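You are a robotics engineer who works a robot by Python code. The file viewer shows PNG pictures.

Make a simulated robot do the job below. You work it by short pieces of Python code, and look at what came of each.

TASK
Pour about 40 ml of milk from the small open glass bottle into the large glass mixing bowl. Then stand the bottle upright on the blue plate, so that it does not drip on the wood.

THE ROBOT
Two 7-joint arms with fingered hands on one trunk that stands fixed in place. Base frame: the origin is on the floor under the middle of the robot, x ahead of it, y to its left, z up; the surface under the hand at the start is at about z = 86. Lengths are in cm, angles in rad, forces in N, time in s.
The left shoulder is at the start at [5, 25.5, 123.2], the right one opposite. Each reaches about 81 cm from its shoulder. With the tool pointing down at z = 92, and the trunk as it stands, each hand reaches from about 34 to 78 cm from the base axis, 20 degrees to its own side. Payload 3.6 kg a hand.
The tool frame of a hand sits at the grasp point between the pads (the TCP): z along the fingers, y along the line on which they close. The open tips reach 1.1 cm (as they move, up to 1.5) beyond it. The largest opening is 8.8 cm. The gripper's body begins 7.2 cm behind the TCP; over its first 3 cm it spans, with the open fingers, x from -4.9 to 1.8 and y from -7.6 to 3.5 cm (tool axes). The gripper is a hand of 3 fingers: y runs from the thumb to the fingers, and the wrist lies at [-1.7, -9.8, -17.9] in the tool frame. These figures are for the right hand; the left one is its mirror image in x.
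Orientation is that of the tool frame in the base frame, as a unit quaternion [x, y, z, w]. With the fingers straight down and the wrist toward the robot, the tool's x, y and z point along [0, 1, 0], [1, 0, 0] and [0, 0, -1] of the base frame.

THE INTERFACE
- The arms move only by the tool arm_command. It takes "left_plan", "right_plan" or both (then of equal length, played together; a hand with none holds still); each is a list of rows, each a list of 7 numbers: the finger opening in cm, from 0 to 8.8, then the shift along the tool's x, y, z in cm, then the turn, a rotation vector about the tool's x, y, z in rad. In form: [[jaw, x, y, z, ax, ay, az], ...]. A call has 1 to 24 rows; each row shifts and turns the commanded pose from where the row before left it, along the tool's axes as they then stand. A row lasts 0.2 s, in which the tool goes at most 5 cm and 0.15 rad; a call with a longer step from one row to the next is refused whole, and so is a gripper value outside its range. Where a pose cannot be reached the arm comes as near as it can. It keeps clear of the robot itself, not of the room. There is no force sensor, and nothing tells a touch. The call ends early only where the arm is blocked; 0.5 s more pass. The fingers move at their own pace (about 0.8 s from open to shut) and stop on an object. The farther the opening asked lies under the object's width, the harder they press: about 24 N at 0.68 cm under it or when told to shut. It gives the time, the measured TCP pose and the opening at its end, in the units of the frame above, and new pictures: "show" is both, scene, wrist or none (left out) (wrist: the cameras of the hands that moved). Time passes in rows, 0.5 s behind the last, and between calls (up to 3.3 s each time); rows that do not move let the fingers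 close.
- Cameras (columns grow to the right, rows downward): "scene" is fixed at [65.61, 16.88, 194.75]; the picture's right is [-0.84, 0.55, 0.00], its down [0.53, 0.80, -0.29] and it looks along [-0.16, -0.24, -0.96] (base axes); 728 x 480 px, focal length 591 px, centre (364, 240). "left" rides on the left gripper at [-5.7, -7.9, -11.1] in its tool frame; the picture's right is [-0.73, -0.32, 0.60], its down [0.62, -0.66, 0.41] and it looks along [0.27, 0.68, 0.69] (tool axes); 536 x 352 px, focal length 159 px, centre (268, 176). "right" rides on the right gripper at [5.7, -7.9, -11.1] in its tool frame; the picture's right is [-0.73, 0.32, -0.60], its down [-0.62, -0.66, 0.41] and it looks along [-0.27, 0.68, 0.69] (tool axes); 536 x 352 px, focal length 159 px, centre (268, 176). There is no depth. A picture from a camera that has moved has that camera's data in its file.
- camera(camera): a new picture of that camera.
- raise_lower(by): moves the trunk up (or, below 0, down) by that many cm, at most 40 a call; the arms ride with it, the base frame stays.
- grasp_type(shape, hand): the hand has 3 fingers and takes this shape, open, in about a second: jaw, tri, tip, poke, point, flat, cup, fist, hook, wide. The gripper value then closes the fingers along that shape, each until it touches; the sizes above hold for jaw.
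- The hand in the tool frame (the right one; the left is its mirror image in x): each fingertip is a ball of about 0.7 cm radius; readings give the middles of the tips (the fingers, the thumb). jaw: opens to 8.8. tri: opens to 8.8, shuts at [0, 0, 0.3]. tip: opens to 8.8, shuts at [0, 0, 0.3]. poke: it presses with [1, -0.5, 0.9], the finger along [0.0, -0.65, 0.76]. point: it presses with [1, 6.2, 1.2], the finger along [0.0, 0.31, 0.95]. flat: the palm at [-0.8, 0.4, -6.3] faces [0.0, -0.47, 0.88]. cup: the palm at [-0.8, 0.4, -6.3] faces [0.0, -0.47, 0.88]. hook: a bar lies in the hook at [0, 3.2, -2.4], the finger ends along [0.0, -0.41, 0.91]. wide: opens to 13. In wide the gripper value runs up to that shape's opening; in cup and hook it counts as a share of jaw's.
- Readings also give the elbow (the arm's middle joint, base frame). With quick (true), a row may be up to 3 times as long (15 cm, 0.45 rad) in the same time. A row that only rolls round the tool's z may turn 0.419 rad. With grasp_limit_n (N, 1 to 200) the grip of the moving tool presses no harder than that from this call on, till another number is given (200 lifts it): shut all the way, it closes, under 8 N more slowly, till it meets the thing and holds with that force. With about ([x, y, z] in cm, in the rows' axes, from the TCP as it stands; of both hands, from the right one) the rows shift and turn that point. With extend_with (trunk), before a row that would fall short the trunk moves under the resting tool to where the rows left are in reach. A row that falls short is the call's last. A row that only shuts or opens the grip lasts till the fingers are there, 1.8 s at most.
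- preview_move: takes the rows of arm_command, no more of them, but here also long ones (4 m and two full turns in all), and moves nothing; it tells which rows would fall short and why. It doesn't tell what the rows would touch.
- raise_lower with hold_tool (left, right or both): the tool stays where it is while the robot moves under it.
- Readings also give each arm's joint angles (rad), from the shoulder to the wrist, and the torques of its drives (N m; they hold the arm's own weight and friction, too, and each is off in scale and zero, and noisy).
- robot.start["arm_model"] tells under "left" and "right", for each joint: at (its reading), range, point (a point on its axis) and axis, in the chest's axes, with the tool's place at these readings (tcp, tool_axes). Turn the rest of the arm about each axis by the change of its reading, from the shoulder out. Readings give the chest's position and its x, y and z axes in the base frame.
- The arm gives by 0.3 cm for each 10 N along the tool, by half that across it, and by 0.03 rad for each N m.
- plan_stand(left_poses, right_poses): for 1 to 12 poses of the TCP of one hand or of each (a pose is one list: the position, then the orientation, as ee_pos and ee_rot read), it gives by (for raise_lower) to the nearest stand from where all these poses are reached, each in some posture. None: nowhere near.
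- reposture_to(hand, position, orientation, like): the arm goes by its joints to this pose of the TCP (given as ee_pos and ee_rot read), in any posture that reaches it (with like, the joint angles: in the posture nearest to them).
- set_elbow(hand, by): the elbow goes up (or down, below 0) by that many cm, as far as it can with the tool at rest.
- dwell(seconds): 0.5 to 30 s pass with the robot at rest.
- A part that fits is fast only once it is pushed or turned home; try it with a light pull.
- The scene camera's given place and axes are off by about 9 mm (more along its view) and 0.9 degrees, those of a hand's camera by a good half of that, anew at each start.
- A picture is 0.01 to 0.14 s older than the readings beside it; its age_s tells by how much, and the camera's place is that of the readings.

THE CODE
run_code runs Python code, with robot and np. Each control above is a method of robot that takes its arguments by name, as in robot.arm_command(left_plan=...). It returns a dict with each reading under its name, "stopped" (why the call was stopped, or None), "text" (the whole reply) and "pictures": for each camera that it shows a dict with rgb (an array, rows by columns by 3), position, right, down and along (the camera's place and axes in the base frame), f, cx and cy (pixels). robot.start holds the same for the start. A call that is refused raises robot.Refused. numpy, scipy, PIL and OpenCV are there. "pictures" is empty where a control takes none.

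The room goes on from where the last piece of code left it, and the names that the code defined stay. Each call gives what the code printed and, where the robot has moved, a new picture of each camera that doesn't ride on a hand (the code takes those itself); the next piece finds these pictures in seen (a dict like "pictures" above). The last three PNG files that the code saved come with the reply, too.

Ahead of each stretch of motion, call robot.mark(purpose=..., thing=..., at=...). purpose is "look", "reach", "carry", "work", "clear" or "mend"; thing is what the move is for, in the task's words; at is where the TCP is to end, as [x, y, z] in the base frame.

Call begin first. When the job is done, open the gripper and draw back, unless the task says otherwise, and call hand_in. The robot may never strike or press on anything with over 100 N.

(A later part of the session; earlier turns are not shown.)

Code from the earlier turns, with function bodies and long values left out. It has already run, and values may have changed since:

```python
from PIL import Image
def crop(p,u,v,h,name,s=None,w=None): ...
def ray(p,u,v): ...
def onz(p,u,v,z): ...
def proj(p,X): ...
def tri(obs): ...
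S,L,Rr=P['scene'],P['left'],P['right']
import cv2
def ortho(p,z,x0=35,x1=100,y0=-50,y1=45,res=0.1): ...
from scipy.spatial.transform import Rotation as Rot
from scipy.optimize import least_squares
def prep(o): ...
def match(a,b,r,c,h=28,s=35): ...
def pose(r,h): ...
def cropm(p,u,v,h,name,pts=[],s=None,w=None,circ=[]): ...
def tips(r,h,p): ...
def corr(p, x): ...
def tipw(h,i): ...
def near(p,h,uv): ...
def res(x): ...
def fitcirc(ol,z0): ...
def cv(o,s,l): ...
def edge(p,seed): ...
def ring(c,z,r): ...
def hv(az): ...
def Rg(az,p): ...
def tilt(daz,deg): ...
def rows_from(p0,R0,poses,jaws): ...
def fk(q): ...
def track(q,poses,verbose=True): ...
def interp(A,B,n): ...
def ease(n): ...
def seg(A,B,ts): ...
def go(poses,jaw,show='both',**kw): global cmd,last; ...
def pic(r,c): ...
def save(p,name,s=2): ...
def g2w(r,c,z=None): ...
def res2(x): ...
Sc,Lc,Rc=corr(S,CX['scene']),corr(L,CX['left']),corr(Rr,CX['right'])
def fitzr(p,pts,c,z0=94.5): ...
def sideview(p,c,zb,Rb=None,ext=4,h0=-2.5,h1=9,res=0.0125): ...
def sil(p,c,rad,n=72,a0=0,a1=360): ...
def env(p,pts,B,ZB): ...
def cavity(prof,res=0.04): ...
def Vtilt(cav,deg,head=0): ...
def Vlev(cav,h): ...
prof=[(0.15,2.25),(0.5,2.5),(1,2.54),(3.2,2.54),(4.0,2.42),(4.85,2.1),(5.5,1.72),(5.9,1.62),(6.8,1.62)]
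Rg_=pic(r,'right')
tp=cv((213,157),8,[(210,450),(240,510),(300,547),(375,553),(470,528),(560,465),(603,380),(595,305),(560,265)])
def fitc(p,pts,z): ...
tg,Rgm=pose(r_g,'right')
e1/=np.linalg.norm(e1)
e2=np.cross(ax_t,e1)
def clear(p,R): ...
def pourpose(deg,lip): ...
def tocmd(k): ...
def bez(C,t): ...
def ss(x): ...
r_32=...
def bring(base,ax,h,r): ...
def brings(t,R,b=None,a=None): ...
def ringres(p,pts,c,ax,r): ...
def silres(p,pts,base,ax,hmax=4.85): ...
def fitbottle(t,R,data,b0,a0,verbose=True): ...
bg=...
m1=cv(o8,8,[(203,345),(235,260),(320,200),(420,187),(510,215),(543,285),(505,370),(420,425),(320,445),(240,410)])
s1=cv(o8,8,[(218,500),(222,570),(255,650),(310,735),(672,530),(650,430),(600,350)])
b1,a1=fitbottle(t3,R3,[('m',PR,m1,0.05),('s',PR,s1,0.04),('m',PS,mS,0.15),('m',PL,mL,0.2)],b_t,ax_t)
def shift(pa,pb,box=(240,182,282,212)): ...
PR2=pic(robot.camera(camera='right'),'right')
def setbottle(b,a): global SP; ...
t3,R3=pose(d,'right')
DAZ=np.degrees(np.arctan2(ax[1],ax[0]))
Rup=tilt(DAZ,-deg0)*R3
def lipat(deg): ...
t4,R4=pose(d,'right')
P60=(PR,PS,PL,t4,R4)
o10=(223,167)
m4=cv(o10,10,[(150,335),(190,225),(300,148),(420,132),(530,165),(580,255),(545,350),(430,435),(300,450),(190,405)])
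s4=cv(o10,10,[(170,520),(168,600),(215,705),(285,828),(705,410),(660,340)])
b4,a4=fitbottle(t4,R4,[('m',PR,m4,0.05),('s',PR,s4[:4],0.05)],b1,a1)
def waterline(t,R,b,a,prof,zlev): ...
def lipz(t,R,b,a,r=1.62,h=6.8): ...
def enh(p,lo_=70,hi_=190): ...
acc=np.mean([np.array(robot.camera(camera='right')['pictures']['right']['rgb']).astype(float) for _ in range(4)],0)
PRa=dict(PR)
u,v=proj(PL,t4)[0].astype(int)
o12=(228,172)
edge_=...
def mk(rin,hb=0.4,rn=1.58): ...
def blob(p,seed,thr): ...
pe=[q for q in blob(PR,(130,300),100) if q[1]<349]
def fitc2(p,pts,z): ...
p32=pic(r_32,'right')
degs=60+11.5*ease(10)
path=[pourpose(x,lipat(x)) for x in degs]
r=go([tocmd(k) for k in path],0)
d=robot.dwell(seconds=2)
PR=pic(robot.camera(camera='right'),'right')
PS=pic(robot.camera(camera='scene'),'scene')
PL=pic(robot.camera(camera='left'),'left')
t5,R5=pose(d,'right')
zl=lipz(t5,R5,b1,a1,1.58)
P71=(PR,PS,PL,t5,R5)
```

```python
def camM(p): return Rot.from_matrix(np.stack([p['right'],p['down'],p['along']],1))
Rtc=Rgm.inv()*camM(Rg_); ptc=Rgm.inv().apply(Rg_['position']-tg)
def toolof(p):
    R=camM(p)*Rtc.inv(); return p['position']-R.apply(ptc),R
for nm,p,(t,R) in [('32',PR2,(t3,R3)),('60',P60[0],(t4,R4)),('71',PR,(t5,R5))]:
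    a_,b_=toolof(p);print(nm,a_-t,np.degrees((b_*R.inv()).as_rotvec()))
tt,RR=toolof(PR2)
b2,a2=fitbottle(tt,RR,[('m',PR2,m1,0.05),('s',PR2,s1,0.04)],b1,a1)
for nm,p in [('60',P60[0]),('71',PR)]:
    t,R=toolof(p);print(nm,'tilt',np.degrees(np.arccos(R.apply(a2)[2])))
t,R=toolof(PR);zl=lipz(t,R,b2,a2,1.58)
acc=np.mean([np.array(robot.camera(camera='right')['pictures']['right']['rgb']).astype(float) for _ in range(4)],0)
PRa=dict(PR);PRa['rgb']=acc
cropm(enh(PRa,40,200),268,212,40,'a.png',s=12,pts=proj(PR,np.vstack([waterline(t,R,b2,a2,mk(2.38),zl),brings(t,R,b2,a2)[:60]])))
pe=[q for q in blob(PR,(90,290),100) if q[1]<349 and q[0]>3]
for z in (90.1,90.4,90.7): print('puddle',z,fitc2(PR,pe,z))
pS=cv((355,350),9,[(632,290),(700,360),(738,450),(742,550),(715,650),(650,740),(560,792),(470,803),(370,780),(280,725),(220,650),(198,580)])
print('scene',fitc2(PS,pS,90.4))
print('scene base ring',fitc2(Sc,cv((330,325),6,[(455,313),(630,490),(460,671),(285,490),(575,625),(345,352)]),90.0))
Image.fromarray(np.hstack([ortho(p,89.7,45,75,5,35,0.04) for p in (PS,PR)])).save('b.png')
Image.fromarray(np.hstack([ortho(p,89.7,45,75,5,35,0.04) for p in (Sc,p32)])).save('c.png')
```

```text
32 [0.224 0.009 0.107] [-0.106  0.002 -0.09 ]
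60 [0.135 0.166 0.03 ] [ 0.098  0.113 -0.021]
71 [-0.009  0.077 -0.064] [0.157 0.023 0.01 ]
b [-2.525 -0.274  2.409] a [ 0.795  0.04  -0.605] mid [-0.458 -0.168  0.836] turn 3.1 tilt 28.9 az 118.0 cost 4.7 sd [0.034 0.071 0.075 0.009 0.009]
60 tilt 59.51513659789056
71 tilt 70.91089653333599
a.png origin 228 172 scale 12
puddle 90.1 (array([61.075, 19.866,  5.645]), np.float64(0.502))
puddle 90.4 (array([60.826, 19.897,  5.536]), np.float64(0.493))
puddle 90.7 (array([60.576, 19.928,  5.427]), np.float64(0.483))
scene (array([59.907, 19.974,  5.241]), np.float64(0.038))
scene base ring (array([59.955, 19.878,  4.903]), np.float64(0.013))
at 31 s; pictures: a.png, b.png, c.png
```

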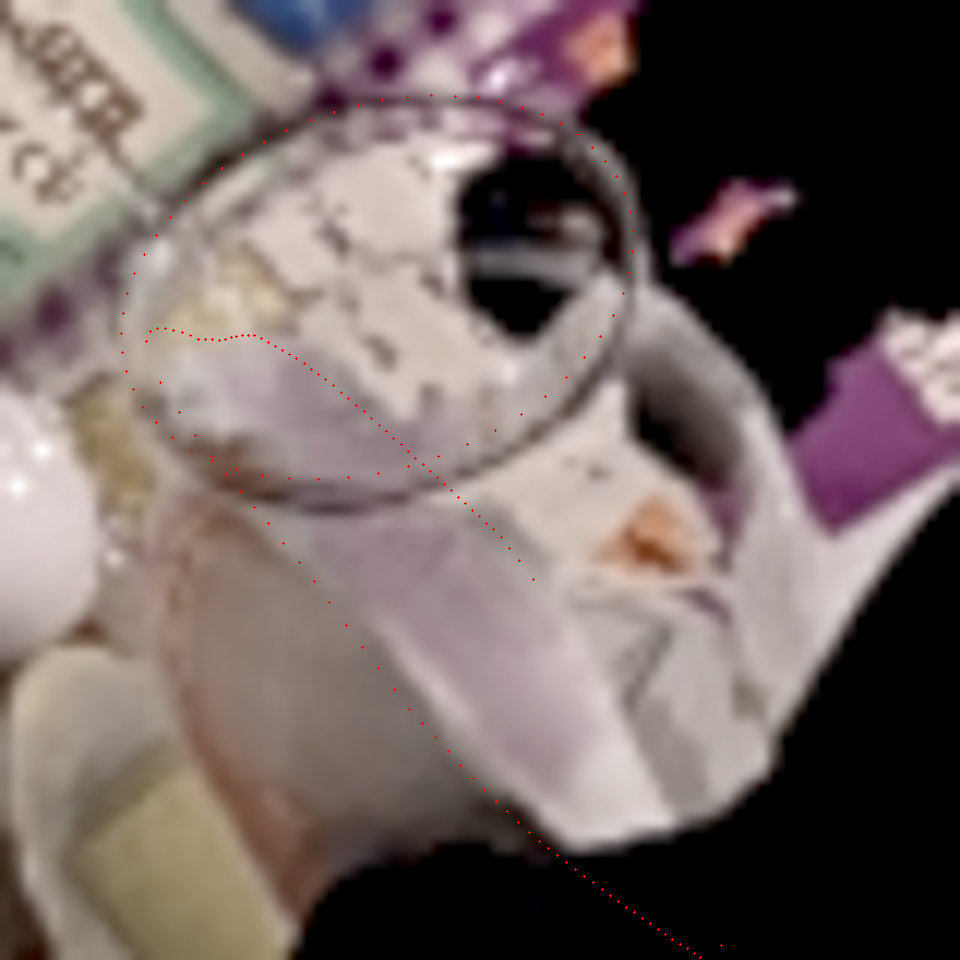

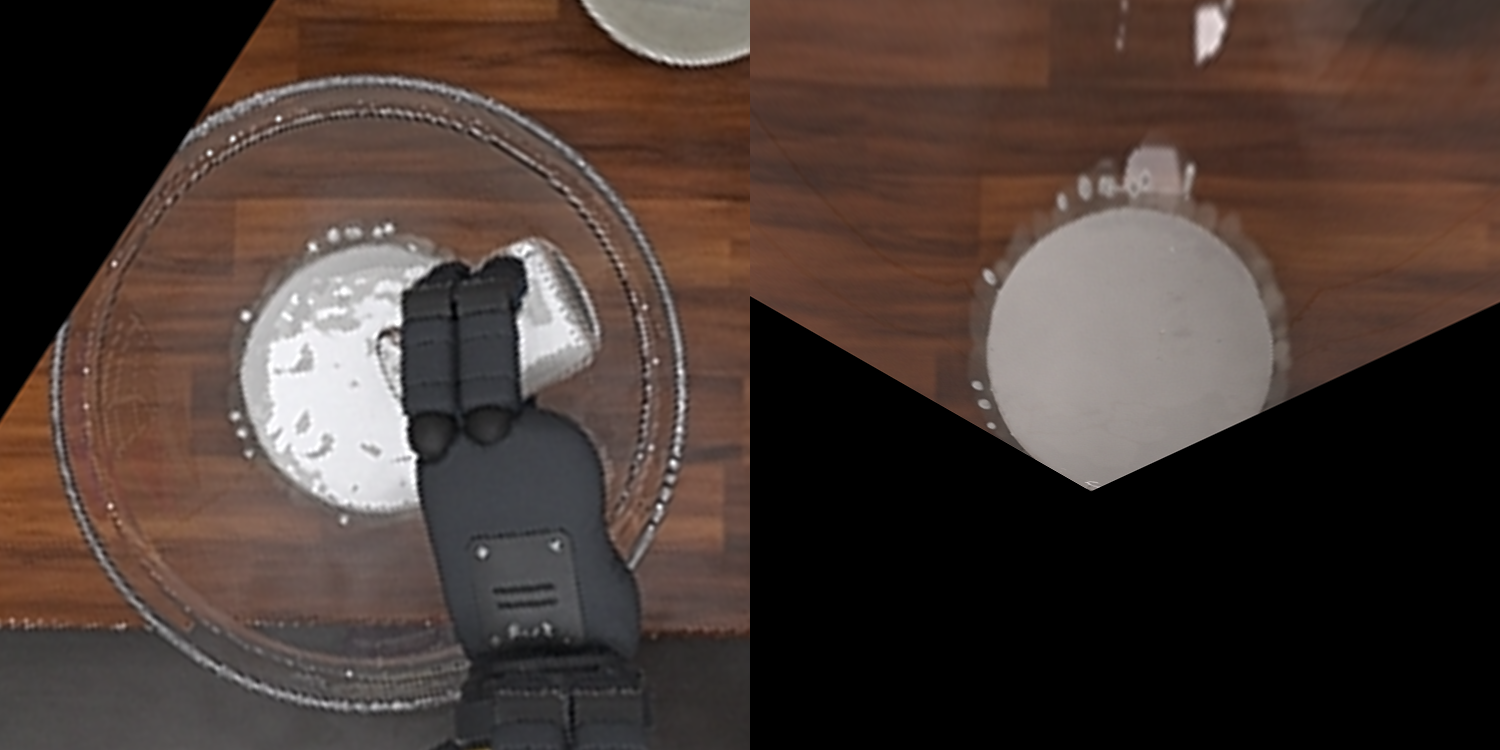

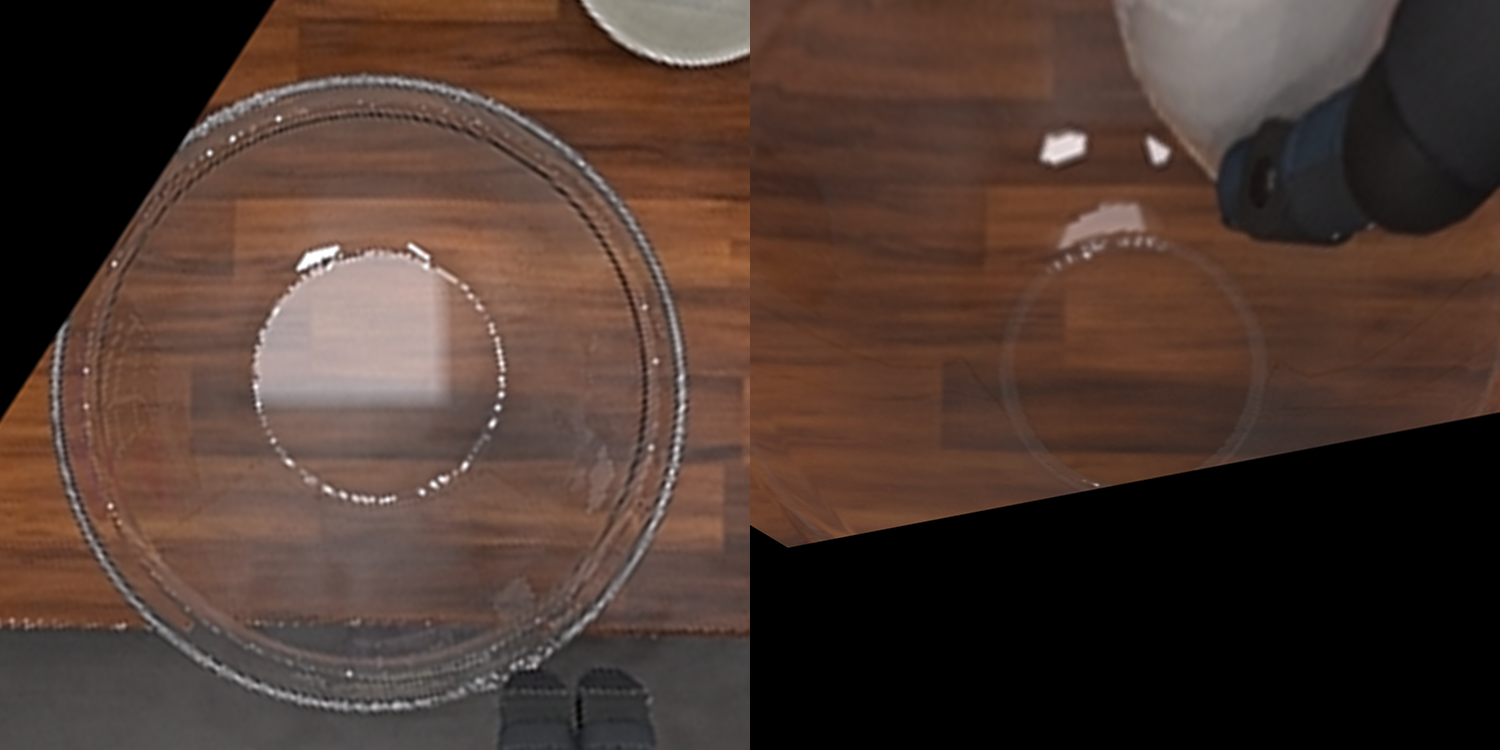

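```python
e71=cv(o12,12,[(300,550),(360,620),(420,700),(480,770),(540,832),(200,345),(270,338),(330,375),(400,430),(470,497),(530,560)])
e71b=cv(o12,12,[(590,650),(640,755),(680,825)])
e60=[edge_[i] for i in (2,3,4,5,6,7,9,10,11,12,13,14,15)]
def wl_res(p,pts,ptsb,b,a,pf,off):
    t,R=toolof(p);base=t+R.apply(b);ax=R.apply(a);zl=lipz(t,R,b,a,pf[-1][1])+off;o=[]
    W=proj(p,waterline(t,R,b,a,pf,zl))
    for u,v in pts:
        X=onz(p,u,v,zl)-base;h=X@ax;o.append(np.linalg.norm(X-h*ax)-np.interp(h,*np.array(pf).T))
    for u,v in ptsb:
        X=onz(p,u,v,zl)-base;o.append((X@ax-pf[0][0]))
    return np.array(o)
def un(x):
    a=Rot.from_rotvec(x[5]*e1+x[6]*e2).apply(a2);return b2+6.7*(a2-a),a
def rj(x):
    b,a=un(x);pf=mk(x[0],x[1],1.58)
    return np.r_[wl_res(P60[0],e60,[],b,a,pf,x[2])/0.1,wl_res(P71[0],e71,e71b,b,a,pf,x[3])/0.12,x[4],x[5:7]/0.015,(x[1]-0.4)/0.2]
s=least_squares(rj,[2.38,0.4,0,0,0,0,0]);print(s.x,np.sqrt(np.diag(np.linalg.inv(s.jac.T@s.jac))),s.fun.round(1))
b,a=un(s.x)
for rin in (s.x[0],2.3,2.4,2.5):
    c=cavity(mk(rin,s.x[1],1.58));V=Vlev(c,4.85);o=[]
    for p,off in [(P60[0],s.x[2]),(P71[0],s.x[3])]:
        dg=np.degrees(np.arccos(toolof(p)[1].apply(a)[2]));o.append((round(dg,1),round(V-Vtilt(c,dg,off),1)))
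    print(round(rin,2),round(V,1),o)
pe=np.array(pe);keep=np.array([np.hypot(*(onz(PR,u,v,90.7)[:2]-[60.3,19.9]))<5.65 for u,v in pe])
for z in (90.4,90.7,91): print('puddle',z,fitc2(PR,pe[keep],z))
pe0=[q for q in blob(P60[0],(130,300),100) if q[1]<349]
for z in (90.4,90.7,91): print('puddle60',z,fitc2(P60[0],pe0,z))
print('scene60',fitc2(P60[1],cv((355,350),9,[(560,280),(640,345),(700,450),(705,560),(665,680),(580,760),(470,783),(350,755),(260,680),(215,580)]),90.4))
print(PR['position'],P60[0]['position'])
```

```text
[2.301 0.237 0.055 0.098 0.    0.016 0.005] [0.037 0.093 0.022 0.017 1.    0.012 0.012] [-0.2 -1.1 -1.8 -0.5  0.2  0.6 -1.7 -0.7  0.2  0.3 -2.9  0.  -0.3  0.5 -0.3 -0.3  0.6  1.1 -1.6 -0.9 -0.2  0.9  0.7 -0.2 -0.7  0.6 -0.4  0.   1.1  0.4 -0.8]
2.3 74.6 [(np.float64(59.2), np.float64(14.7)), (np.float64(70.5), np.float64(34.4))]
2.3 74.5 [(np.float64(59.2), np.float64(14.7)), (np.float64(70.5), np.float64(34.4))]
2.4 80.5 [(np.float64(59.2), np.float64(16.6)), (np.float64(70.5), np.float64(37.3))]
2.5 86.6 [(np.float64(59.2), np.float64(18.6)), (np.float64(70.5), np.float64(40.3))]
puddle 90.4 (array([60.412, 19.915,  5.472]), np.float64(0.046))
puddle 90.7 (array([60.171, 19.946,  5.364]), np.float64(0.045))
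puddle 91 (array([59.929, 19.977,  5.256]), np.float64(0.044))
puddle60 90.4 (array([60.252, 19.755,  4.755]), np.float64(0.093))
puddle60 90.7 (array([60.052, 19.772,  4.672]), np.float64(0.091))
puddle60 91 (array([59.852, 19.79 ,  4.59 ]), np.float64(0.089))
scene60 (array([60.107, 19.99 ,  4.76 ]), np.float64(0.045))
[ 48.168  21.486 105.628] [ 48.707  20.776 107.715]
at 31 s; pictures: none, as the robot has not moved
```

```python
def w4(r,c): return np.array([80-0.05*r,40-0.05*c,89.68])
def o4(p): return ortho(p,89.68,45,80,0,40,0.05)
def prep4(o):
    g_=np.log(cv2.cvtColor(o,cv2.COLOR_RGB2GRAY).astype(np.float32)+10)
    return cv2.GaussianBlur(g_,(0,0),3)-cv2.GaussianBlur(g_,(0,0),16)
OO={k:o4(p) for k,p in [('S',Sc),('32',p32),('60',P60[0]),('71',P71[0])]}
GG={k:prep4(o) for k,o in OO.items()}
for (r_,c_) in [(270,290),(330,280),(390,250),(420,255),(200,330),(170,330),(210,260),(330,570),(390,580),(260,540),(200,520),(400,390),(330,350)]:
    o=[]
    for k in ('32','60','71'):
        a_=match(GG['S'],GG[k],r_,c_,h=32,s=28);o.append(None if a_ is None else np.round([a_[0]*-0.05,a_[1]*-0.05,a_[2]],2))
    a_=match(GG['60'],GG['71'],r_-10,c_,h=32,s=20);o.append(None if a_ is None else np.round([a_[0]*-0.05,a_[1]*-0.05,a_[2]],2))
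    print(w4(r_,c_)[:2],*o)
Image.fromarray(np.vstack([np.hstack([OO['S'],OO['32']]),np.hstack([OO['60'],OO['71']])])).save('a.png')
```

```text
[66.5 25.5] [ 0.52 -0.07  0.92] [0.8  0.04 0.93] [0.95 0.22 0.85] [0.16 0.2  0.91]
[63.5 26. ] [ 0.38 -0.03  0.64] [0.63 0.48 0.76] None None
[60.5 27.5] [ 0.35 -0.03  0.94] [0.59 0.08 0.8 ] [0.69 0.28 0.36] [ 0.29 -0.22  0.65]
[59.   27.25] [ 0.3  -0.04  0.86] [ 0.66 -0.05  0.45] [0.62 0.44 0.15] None
[70.  23.5] None None None [0.17 0.14 0.93]
[71.5 23.5] None None [-1.04 -1.32  0.5 ] [0.17 0.1  0.88]
[69.5 27. ] None [0.46 0.53 0.22] [0.63 0.42 0.24] [0.17 0.33 0.97]
[63.5 11.5] [ 0.33 -0.69  0.33] [ 0.58 -0.42  0.46] [ 0.68 -0.51  0.52] [ 0.09 -0.    0.93]
[60.5 11. ] [0.39 0.28 0.59] [0.8  1.24 0.29] None [ 0.96 -0.93  0.97]
[67. 13.] None [0.81 0.84 0.38] [ 0.84 -0.24  0.41] [ 0.09 -0.81  0.93]
[70. 14.] [-0.43  0.45  0.39] None None [ 0.1  -0.9   0.91]
[60.  20.5] [ 1.   -0.88  0.91] [ 1.11 -0.66  0.25] [0.24 0.47 0.02] [-0.14  0.58  0.47]
[63.5 22.5] [ 0.7 -0.1  0.6] None [0.23 1.2  0.5 ] [0.94 0.59 0.73]
at 31 s; pictures: a.png
```

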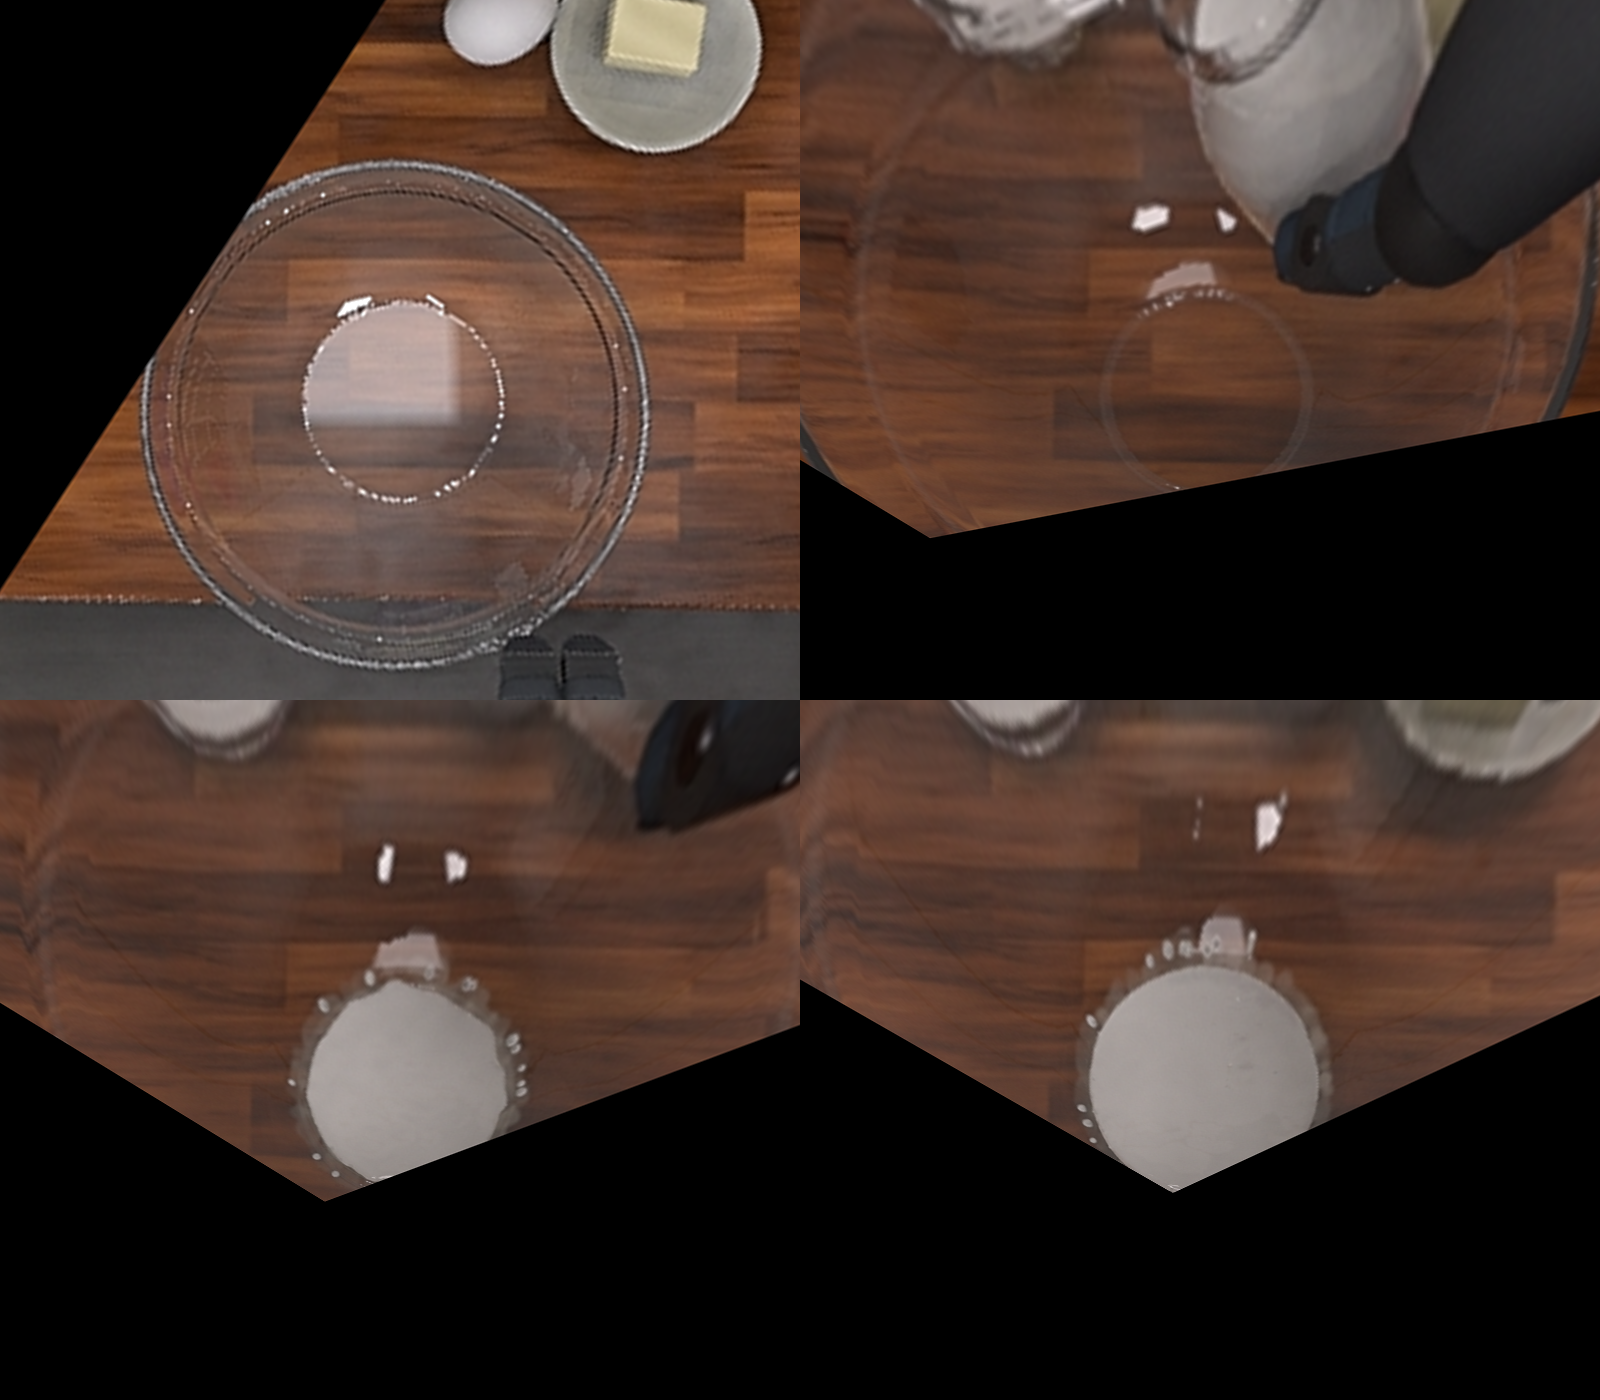

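```python
degs=71.5+2.2*ease(3)
path=[pourpose(x,lipat(x)) for x in degs]
print([clear(*k)[0] for k in path])
robot.mark(purpose='work',thing='pour milk into the large glass mixing bowl',at=path[-1][0].tolist())
r=go([tocmd(k) for k in path],0)
r_73=r
save(pic(r,'right'),'c.png')
d=robot.dwell(seconds=2)
PR=pic(robot.camera(camera='right'),'right');PS=pic(robot.camera(camera='scene'),'scene')
t,R=toolof(PR);print('tilt',np.degrees(np.arccos(R.apply(a2)[2])),d['right_width'])
zl=lipz(t,R,b2,a2,1.58)
acc=np.mean([np.array(robot.camera(camera='right')['pictures']['right']['rgb']).astype(float) for _ in range(3)],0)
PRa=dict(PR);PRa['rgb']=acc
cropm(enh(PRa,40,200),268,212,40,'a.png',s=12,pts=proj(PR,np.vstack([waterline(t,R,b2,a2,mk(2.38),zl),brings(t,R,b2,a2)[:60]])))
cropm(PS,405,400,50,'b.png')
P73=(PR,PS)
```

```text
[np.float64(2.6), np.float64(2.4), np.float64(2.3)]
t 31.9 stopped None pos [ 61.98  15.56 103.04] err [-0.19  0.2   0.09] roterr [-0.08  0.01  0.17] w 3.93 q [1.344, -0.297, -1.6, 0.998, -0.099, -1.241, 1.372]
tilt 73.38504323240214 3.93
a.png origin 228 172 scale 12
b.png origin 355 350 scale 9
at 35 s; pictures: scene, c.png, a.png, b.png
```

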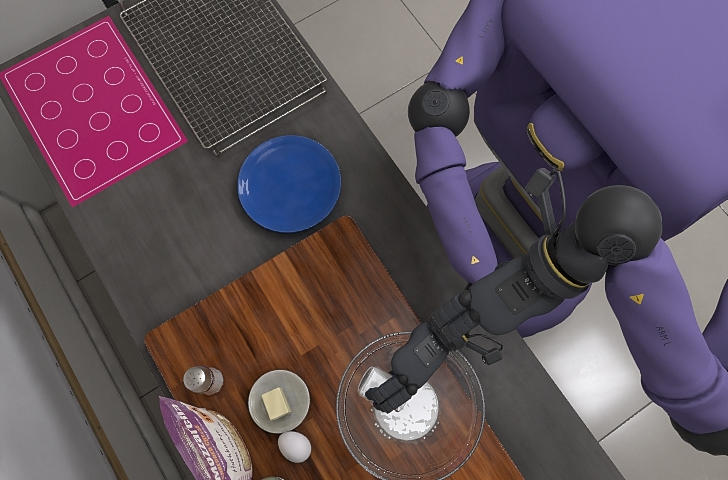

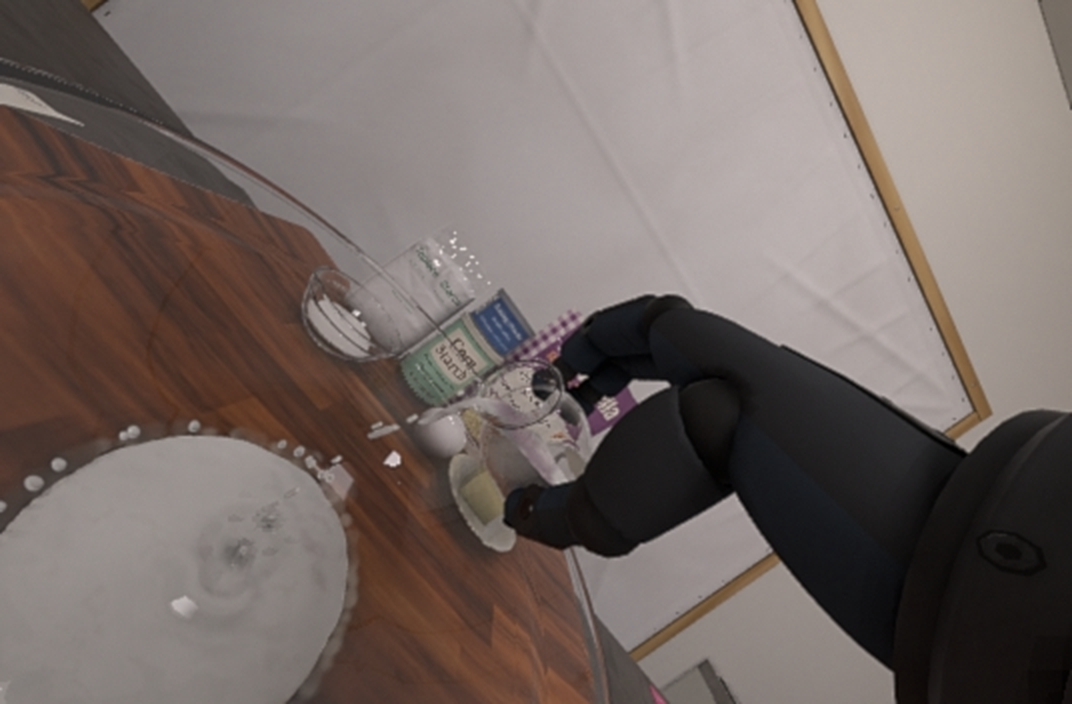

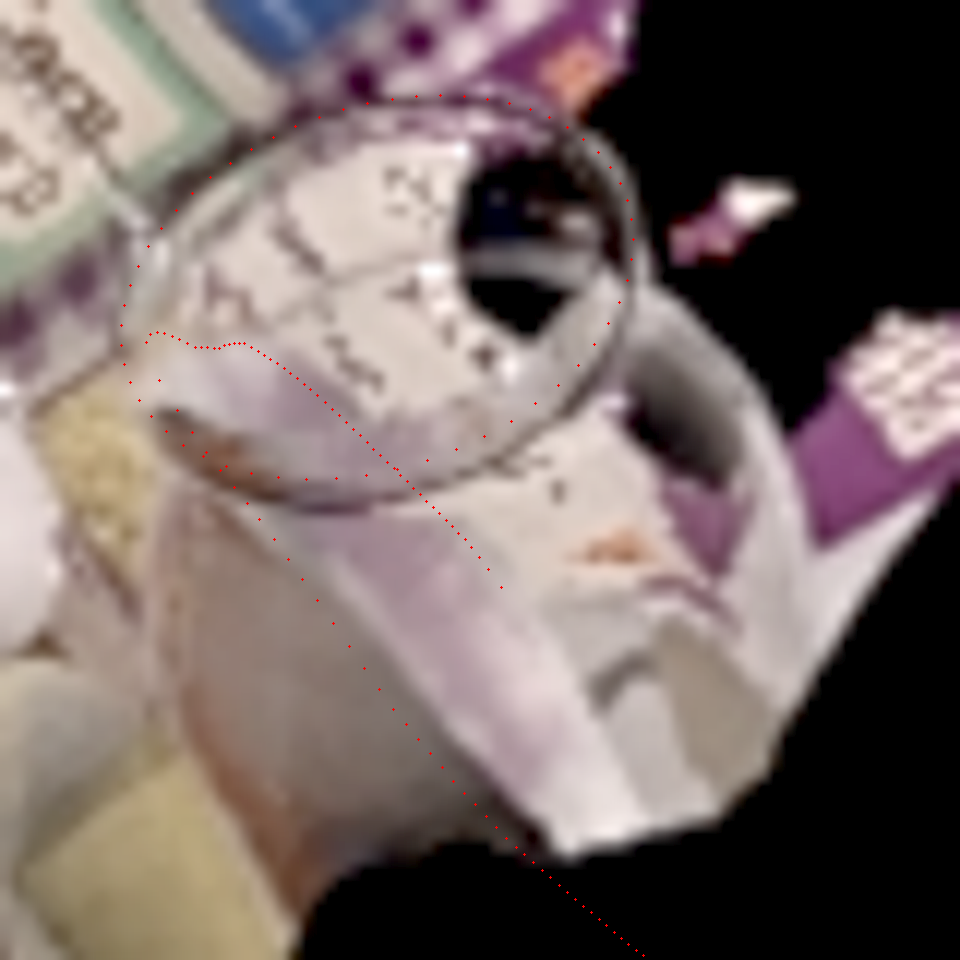

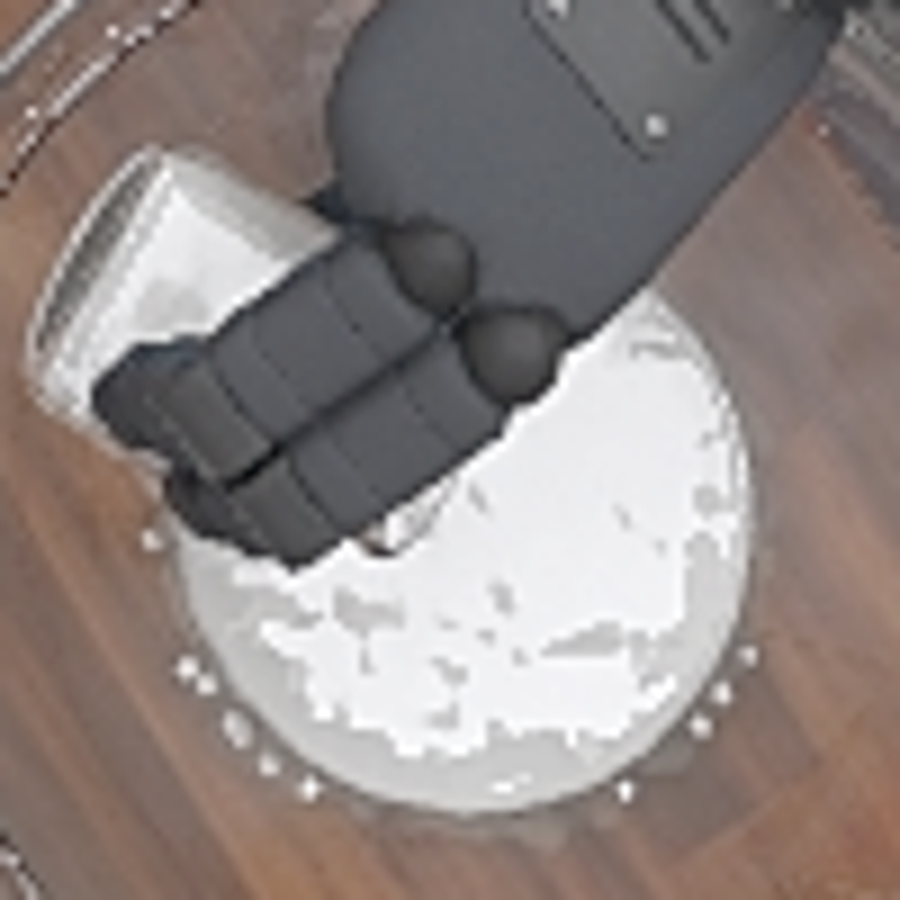

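```python
A=pourpose(73.7,lipat(73.7))
Rv=Rup
end=(np.array([61,15.5,102.0])-Rv.apply(b2),Rv)
ts=ease(14)
path=[(A[0]+(end[0]-A[0])*t,tilt(DAZ,73.7*(1-t))*Rup) for t in ts]
print([clear(*k) for k in path][::2])
robot.mark(purpose='work',thing='end the pour: bottle upright over the mixing bowl',at=end[0].tolist())
r=go([tocmd(k) for k in path],0)
r_up=r
d=robot.dwell(seconds=1)
PR=pic(robot.camera(camera='right'),'right');PS=pic(robot.camera(camera='scene'),'scene')
t,R=toolof(PR);print('axis',R.apply(a2),d['right_width'])
acc=np.mean([np.array(robot.camera(camera='right')['pictures']['right']['rgb']).astype(float) for _ in range(3)],0)
PRa=dict(PR);PRa['rgb']=acc
cropm(enh(PRa,30,220),268,212,40,'a.png',s=12,pts=proj(PR,brings(t,R,b2,a2)[:60]))
cropm(PS,400,400,50,'b.png');save(PR,'c.png')
PU=(PR,PS)
```

```text
[(np.float64(2.6), 17, np.float64(10.2)), (np.float64(3.7), 23, np.float64(9.2)), (np.float64(3.8), 24, np.float64(7.9)), (np.float64(4.0), 25, np.float64(7.6)), (np.float64(4.1), 26, np.float64(7.9)), (np.float64(4.5), 26, np.float64(7.3)), (np.float64(4.8), 26, np.float64(6.7))]
t 38.2 stopped None pos [ 61.17  15.15 105.49] err [-0.25  0.21 -0.06] roterr [-0.14 -0.12  0.  ] w 3.92 q [1.328, 0.038, -1.386, 1.288, 0.415, -0.805, 2.042]
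axis [ 0.001 -0.001  1.   ] 3.92
a.png origin 228 172 scale 12
b.png origin 350 350 scale 9
at 39 s; pictures: scene, a.png, b.png, c.png
```

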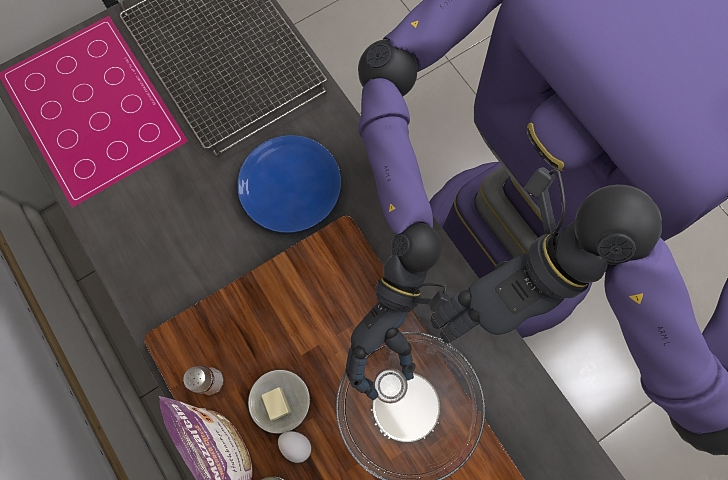

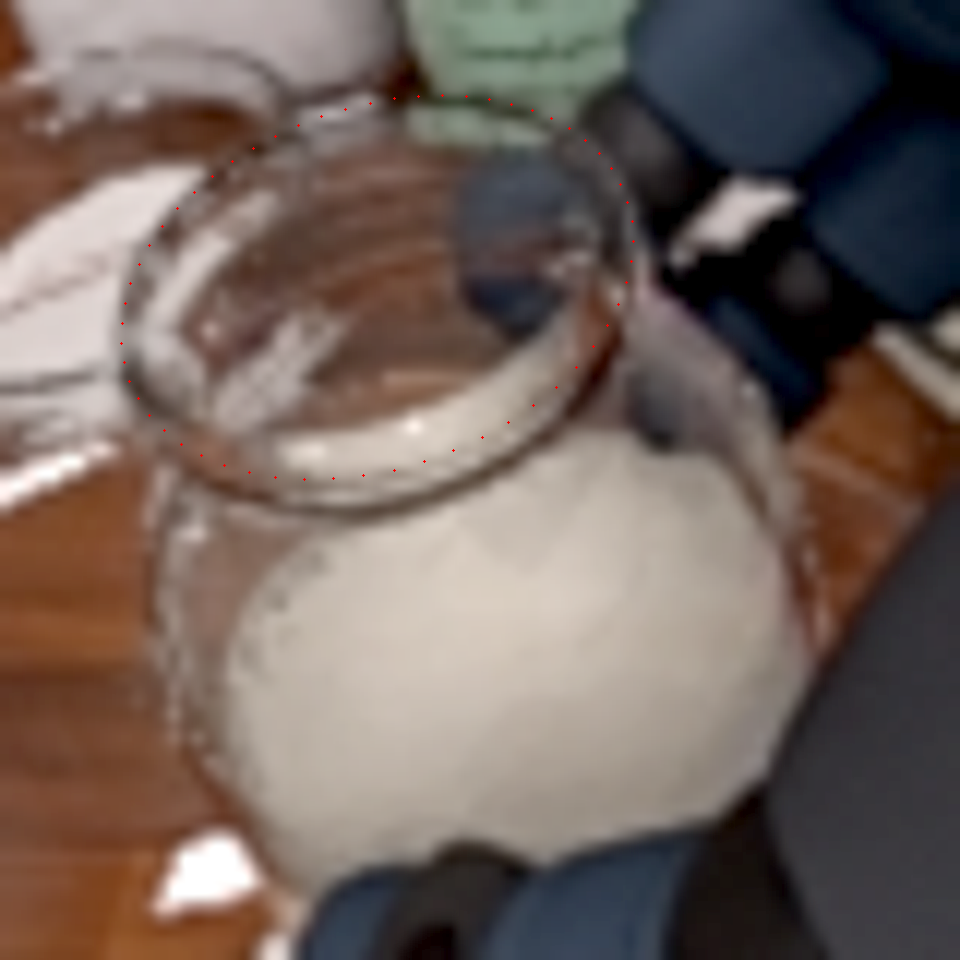

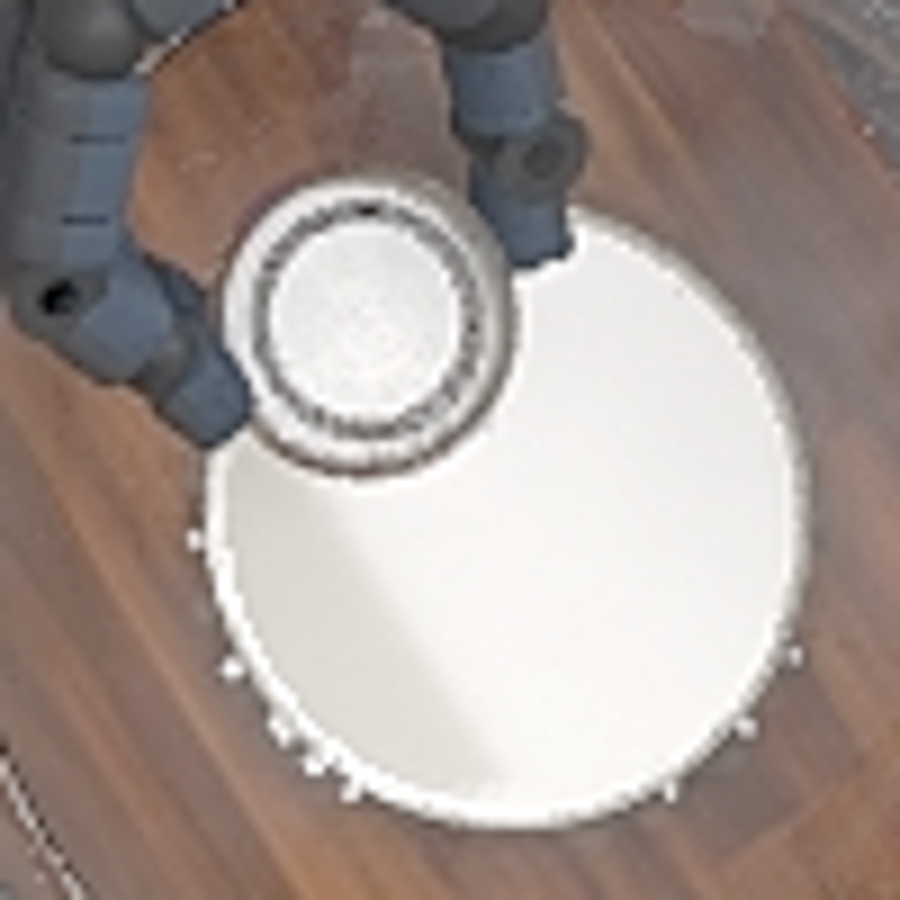

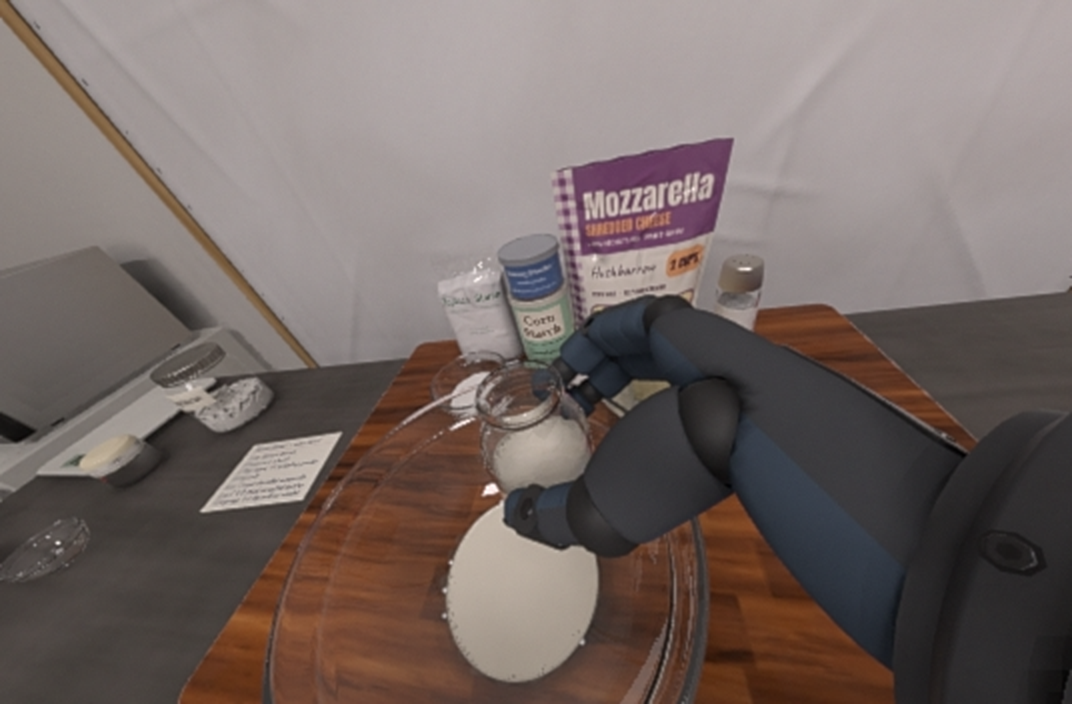

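```python
t,R=toolof(PR);base=t+R.apply(b2);ax=R.apply(a2)
tp2=cv(o12,12,[(228,690),(240,630),(275,575),(320,545),(600,428),(700,455),(760,520),(788,585),(238,780)])
xx,f=fitzr(PR,tp2,base[:2],base[2]+2.5);print('level',xx[0]-base[2],'r',xx[1],f.round(2))
tp3=cv(o12,12,[(228,690),(240,630),(275,575),(320,545),(600,428),(700,455),(760,520),(788,585)])
for rfix in (2.3,2.4,2.5):
    s=least_squares(lambda x:[np.hypot(*(onz(PR,u,v,x[0])[:2]-base[:2]))-rfix for u,v in tp3],[base[2]+2.5]);h=s.x[0]-base[2]
    c=cavity(mk(rfix,0.3,1.58));print(rfix,'h',h.round(2),'poured',(Vlev(c,4.85)-Vlev(c,h)).round(1),s.fun.round(2))
# initial level by same method, at grasp
xx0,f=fitzr(Rg_,tp,(tg+Rgm.apply(bg))[:2],94.5);print('initial',xx0[0]-(tg+Rgm.apply(bg))[2],xx0[1])
pS2=cv((350,350),9,[(640,230),(740,310),(797,420),(810,520),(785,660),(700,770),(600,820),(510,829),(390,805),(290,735),(225,630),(203,520)])
print('pool scene',fitc2(PS,pS2,90.5))
pe2=[q for q in blob(PR,(260,310),105) if q[1]>282]
for z in (90.2,90.5,90.8,91.1): print(z,fitc2(PR,pe2,z))
print(PR['position'])
OO['up']=o4(PR);GG['up']=prep4(OO['up'])
for (r_,c_) in [(270,290),(390,250),(420,255),(480,260),(530,300),(550,400),(530,500),(480,560),(390,580),(460,670),(400,730),(310,740)]:
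    a_=match(GG['S'],GG['up'],r_,c_,h=32,s=28);print(w4(r_,c_)[:2],None if a_ is None else np.round([a_[0]*-0.05,a_[1]*-0.05,a_[2]],2))
Image.fromarray(np.hstack([o4(PS),OO['up']])).save('b.png')
cropm(enh(PRa,30,220),268,212,40,'a.png',s=12,pts=proj(PR,np.vstack([bring(base,ax,xx[0]-base[2],xx[1]),bring(base,ax,3.7,2.58)])))
```

```text
level 2.195077100045296 r 2.378406479179836 [ 0.02  0.06  0.   -0.18  0.05  0.11  0.01 -0.05 -0.02]
2.3 h 2.33 poured 40.4 [ 0.05  0.06 -0.01 -0.2   0.03  0.12  0.05  0.02]
2.4 h 2.16 poured 46.3 [ 0.01  0.05  0.01 -0.17  0.05  0.11 -0.   -0.07]
2.5 h 2.0 poured 52.7 [-0.02  0.05  0.02 -0.15  0.08  0.1  -0.05 -0.15]
initial 4.7493906276308735 2.1501266671075037
pool scene (array([59.959, 19.894,  5.765]), np.float64(0.036))
90.2 (array([60.176, 19.873,  5.82 ]), np.float64(0.029))
90.5 (array([60.091, 19.783,  5.756]), np.float64(0.028))
90.8 (array([60.006, 19.693,  5.692]), np.float64(0.028))
91.1 (array([59.921, 19.603,  5.628]), np.float64(0.028))
[ 52.435  11.672 117.571]
[66.5 25.5] [ 0.38 -0.38  0.51]
[60.5 27.5] [0.11 1.19 0.59]
[59.   27.25] [0.1  1.13 0.52]
[56. 27.] [0.08 0.93 0.78]
[53.5 25. ] None
[52.5 20. ] [-0.46 -0.87  0.36]
[53.5 15. ] None
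[56. 12.] [0.42 0.21 0.29]
[60.5 11. ] [ 0.13 -0.09  0.16]
[57.   6.5] [ 0.05 -0.13  0.52]
[60.   3.5] [-0.   -0.24  0.99]
[64.5  3. ] [-0.15  0.98  0.47]
a.png origin 228 172 scale 12
at 39 s; pictures: b.png, a.png
```

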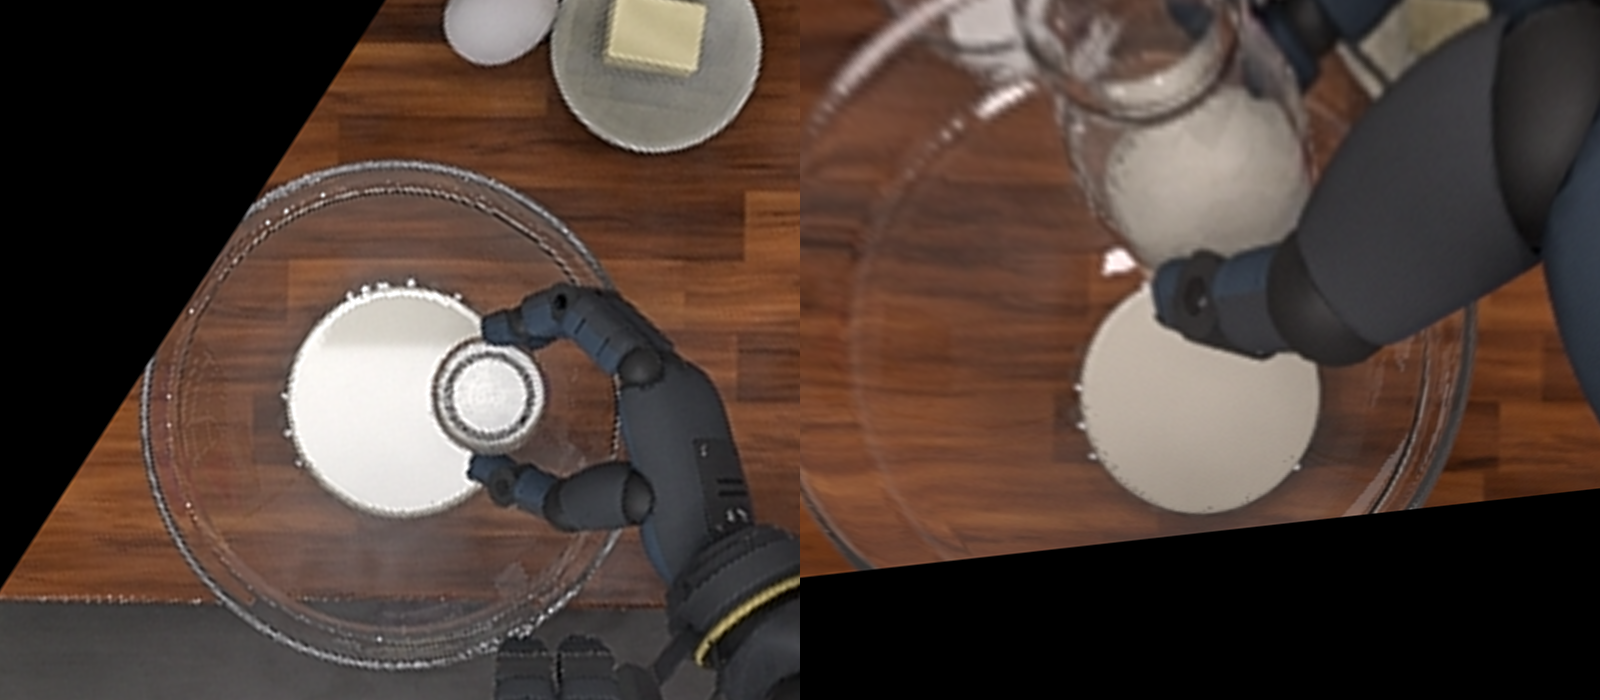

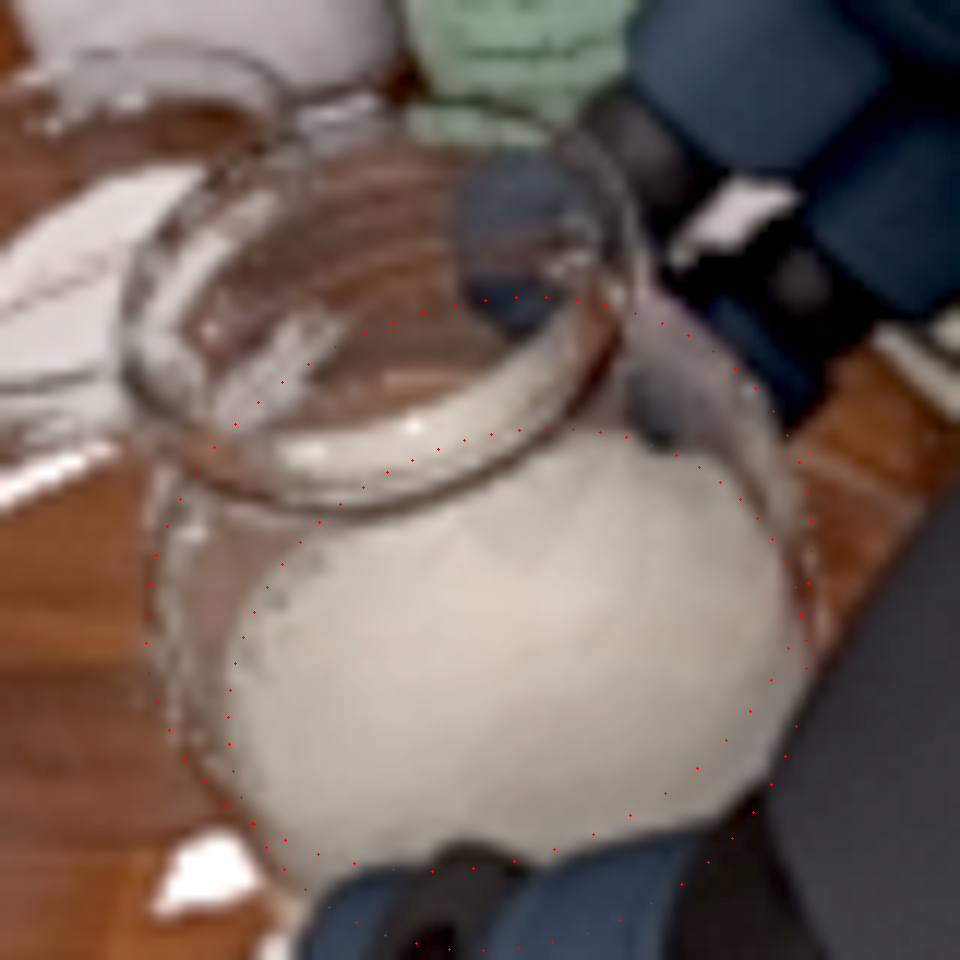

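```python
pl,_=fitcirc([(Sc,edge(S,(290,184))),(Lc,edge(L,(500,130))),(Rc,edge(Rr,(196,223)))],88);print('plate',pl)
print('mat',tri([(Sc,73,207),(Lc,420,45)])[0], tri([(Sc,187,142),(Lc,517,55.5),(Rc,195+408/6,145+463/6)])[0])
setbottle(b2,a2)
Rpl=Rot.from_euler('z',-14,degrees=True)*Rup
A=end
hover=(np.array([pl[0],pl[1],88.6])-Rpl.apply(b2),Rpl)
C=[A[0],A[0]+[-1.5,-16,2.5],hover[0]+[0.5,4,14],hover[0]]
ts=ease(20)
path=[(bez(C,t),R) for t,(_,R) in zip(ts,seg(A,hover,ts))]
for k in path[::2]: print((k[0]+k[1].apply(b2)).round(1),clear(*k))
ok=min(clear(*k)[0] for k in path)>1.9
if ok:
    robot.mark(purpose='carry',thing='small open glass bottle, onto the blue plate',at=(hover[0]-[0,0,2.5]).tolist())
    r=go([tocmd(k) for k in path],0)
    r_h=r
    PR=pic(r,'right');save(PR,'a.png')
    t,R=toolof(PR)
    cropm(PR,268,222,60,'b.png',pts=proj(PR,brings(t,R,b2,a2)[:60]))
    cropm(pic(r,'scene'),290,175,65,'c.png')
```

```text
plate [ 55.3  -26.91  87.74  10.03]
mat [ 93.06 -46.83  85.44] [ 67.72 -46.84  85.55]
[ 61.   15.2 102. ] (np.float64(4.7), 26, np.float64(6.6))
[ 60.7  12.8 102.4] (np.float64(3.1), 26, np.float64(7.0))
[ 60.2   8.1 102.8] (np.float64(2.9), 29, np.float64(9.1))
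[ 59.4   1.5 102.9] (np.float64(5.3), 19, np.float64(14.1))
[ 58.3  -6.3 102.2] (np.float64(12.4), 19, np.float64(21.1))
[ 57.2 -13.9 100.4] (np.float64(19.8), 20, np.float64(28.5))
[ 56.3 -20.   97.5] (np.float64(26.1), 20, np.float64(35.0))
[ 55.7 -24.   94. ] (np.float64(30.6), 20, np.float64(39.9))
[ 55.4 -26.1  90.8] (np.float64(33.4), 20, np.float64(43.0))
[ 55.3 -26.8  88.9] (np.float64(34.5), 6, np.float64(44.4))
t 44.4 stopped None pos [ 55.44 -27.37  92.24] err [-0.17  0.1   0.09] roterr [-0.2  -0.08 -0.11] w 3.91 q [0.798, 1.098, -1.196, 1.801, 0.091, -0.375, 2.272]
b.png origin 208 162 scale 7
c.png origin 225 110 scale 6
at 44 s; pictures: scene, a.png, b.png, c.png
```

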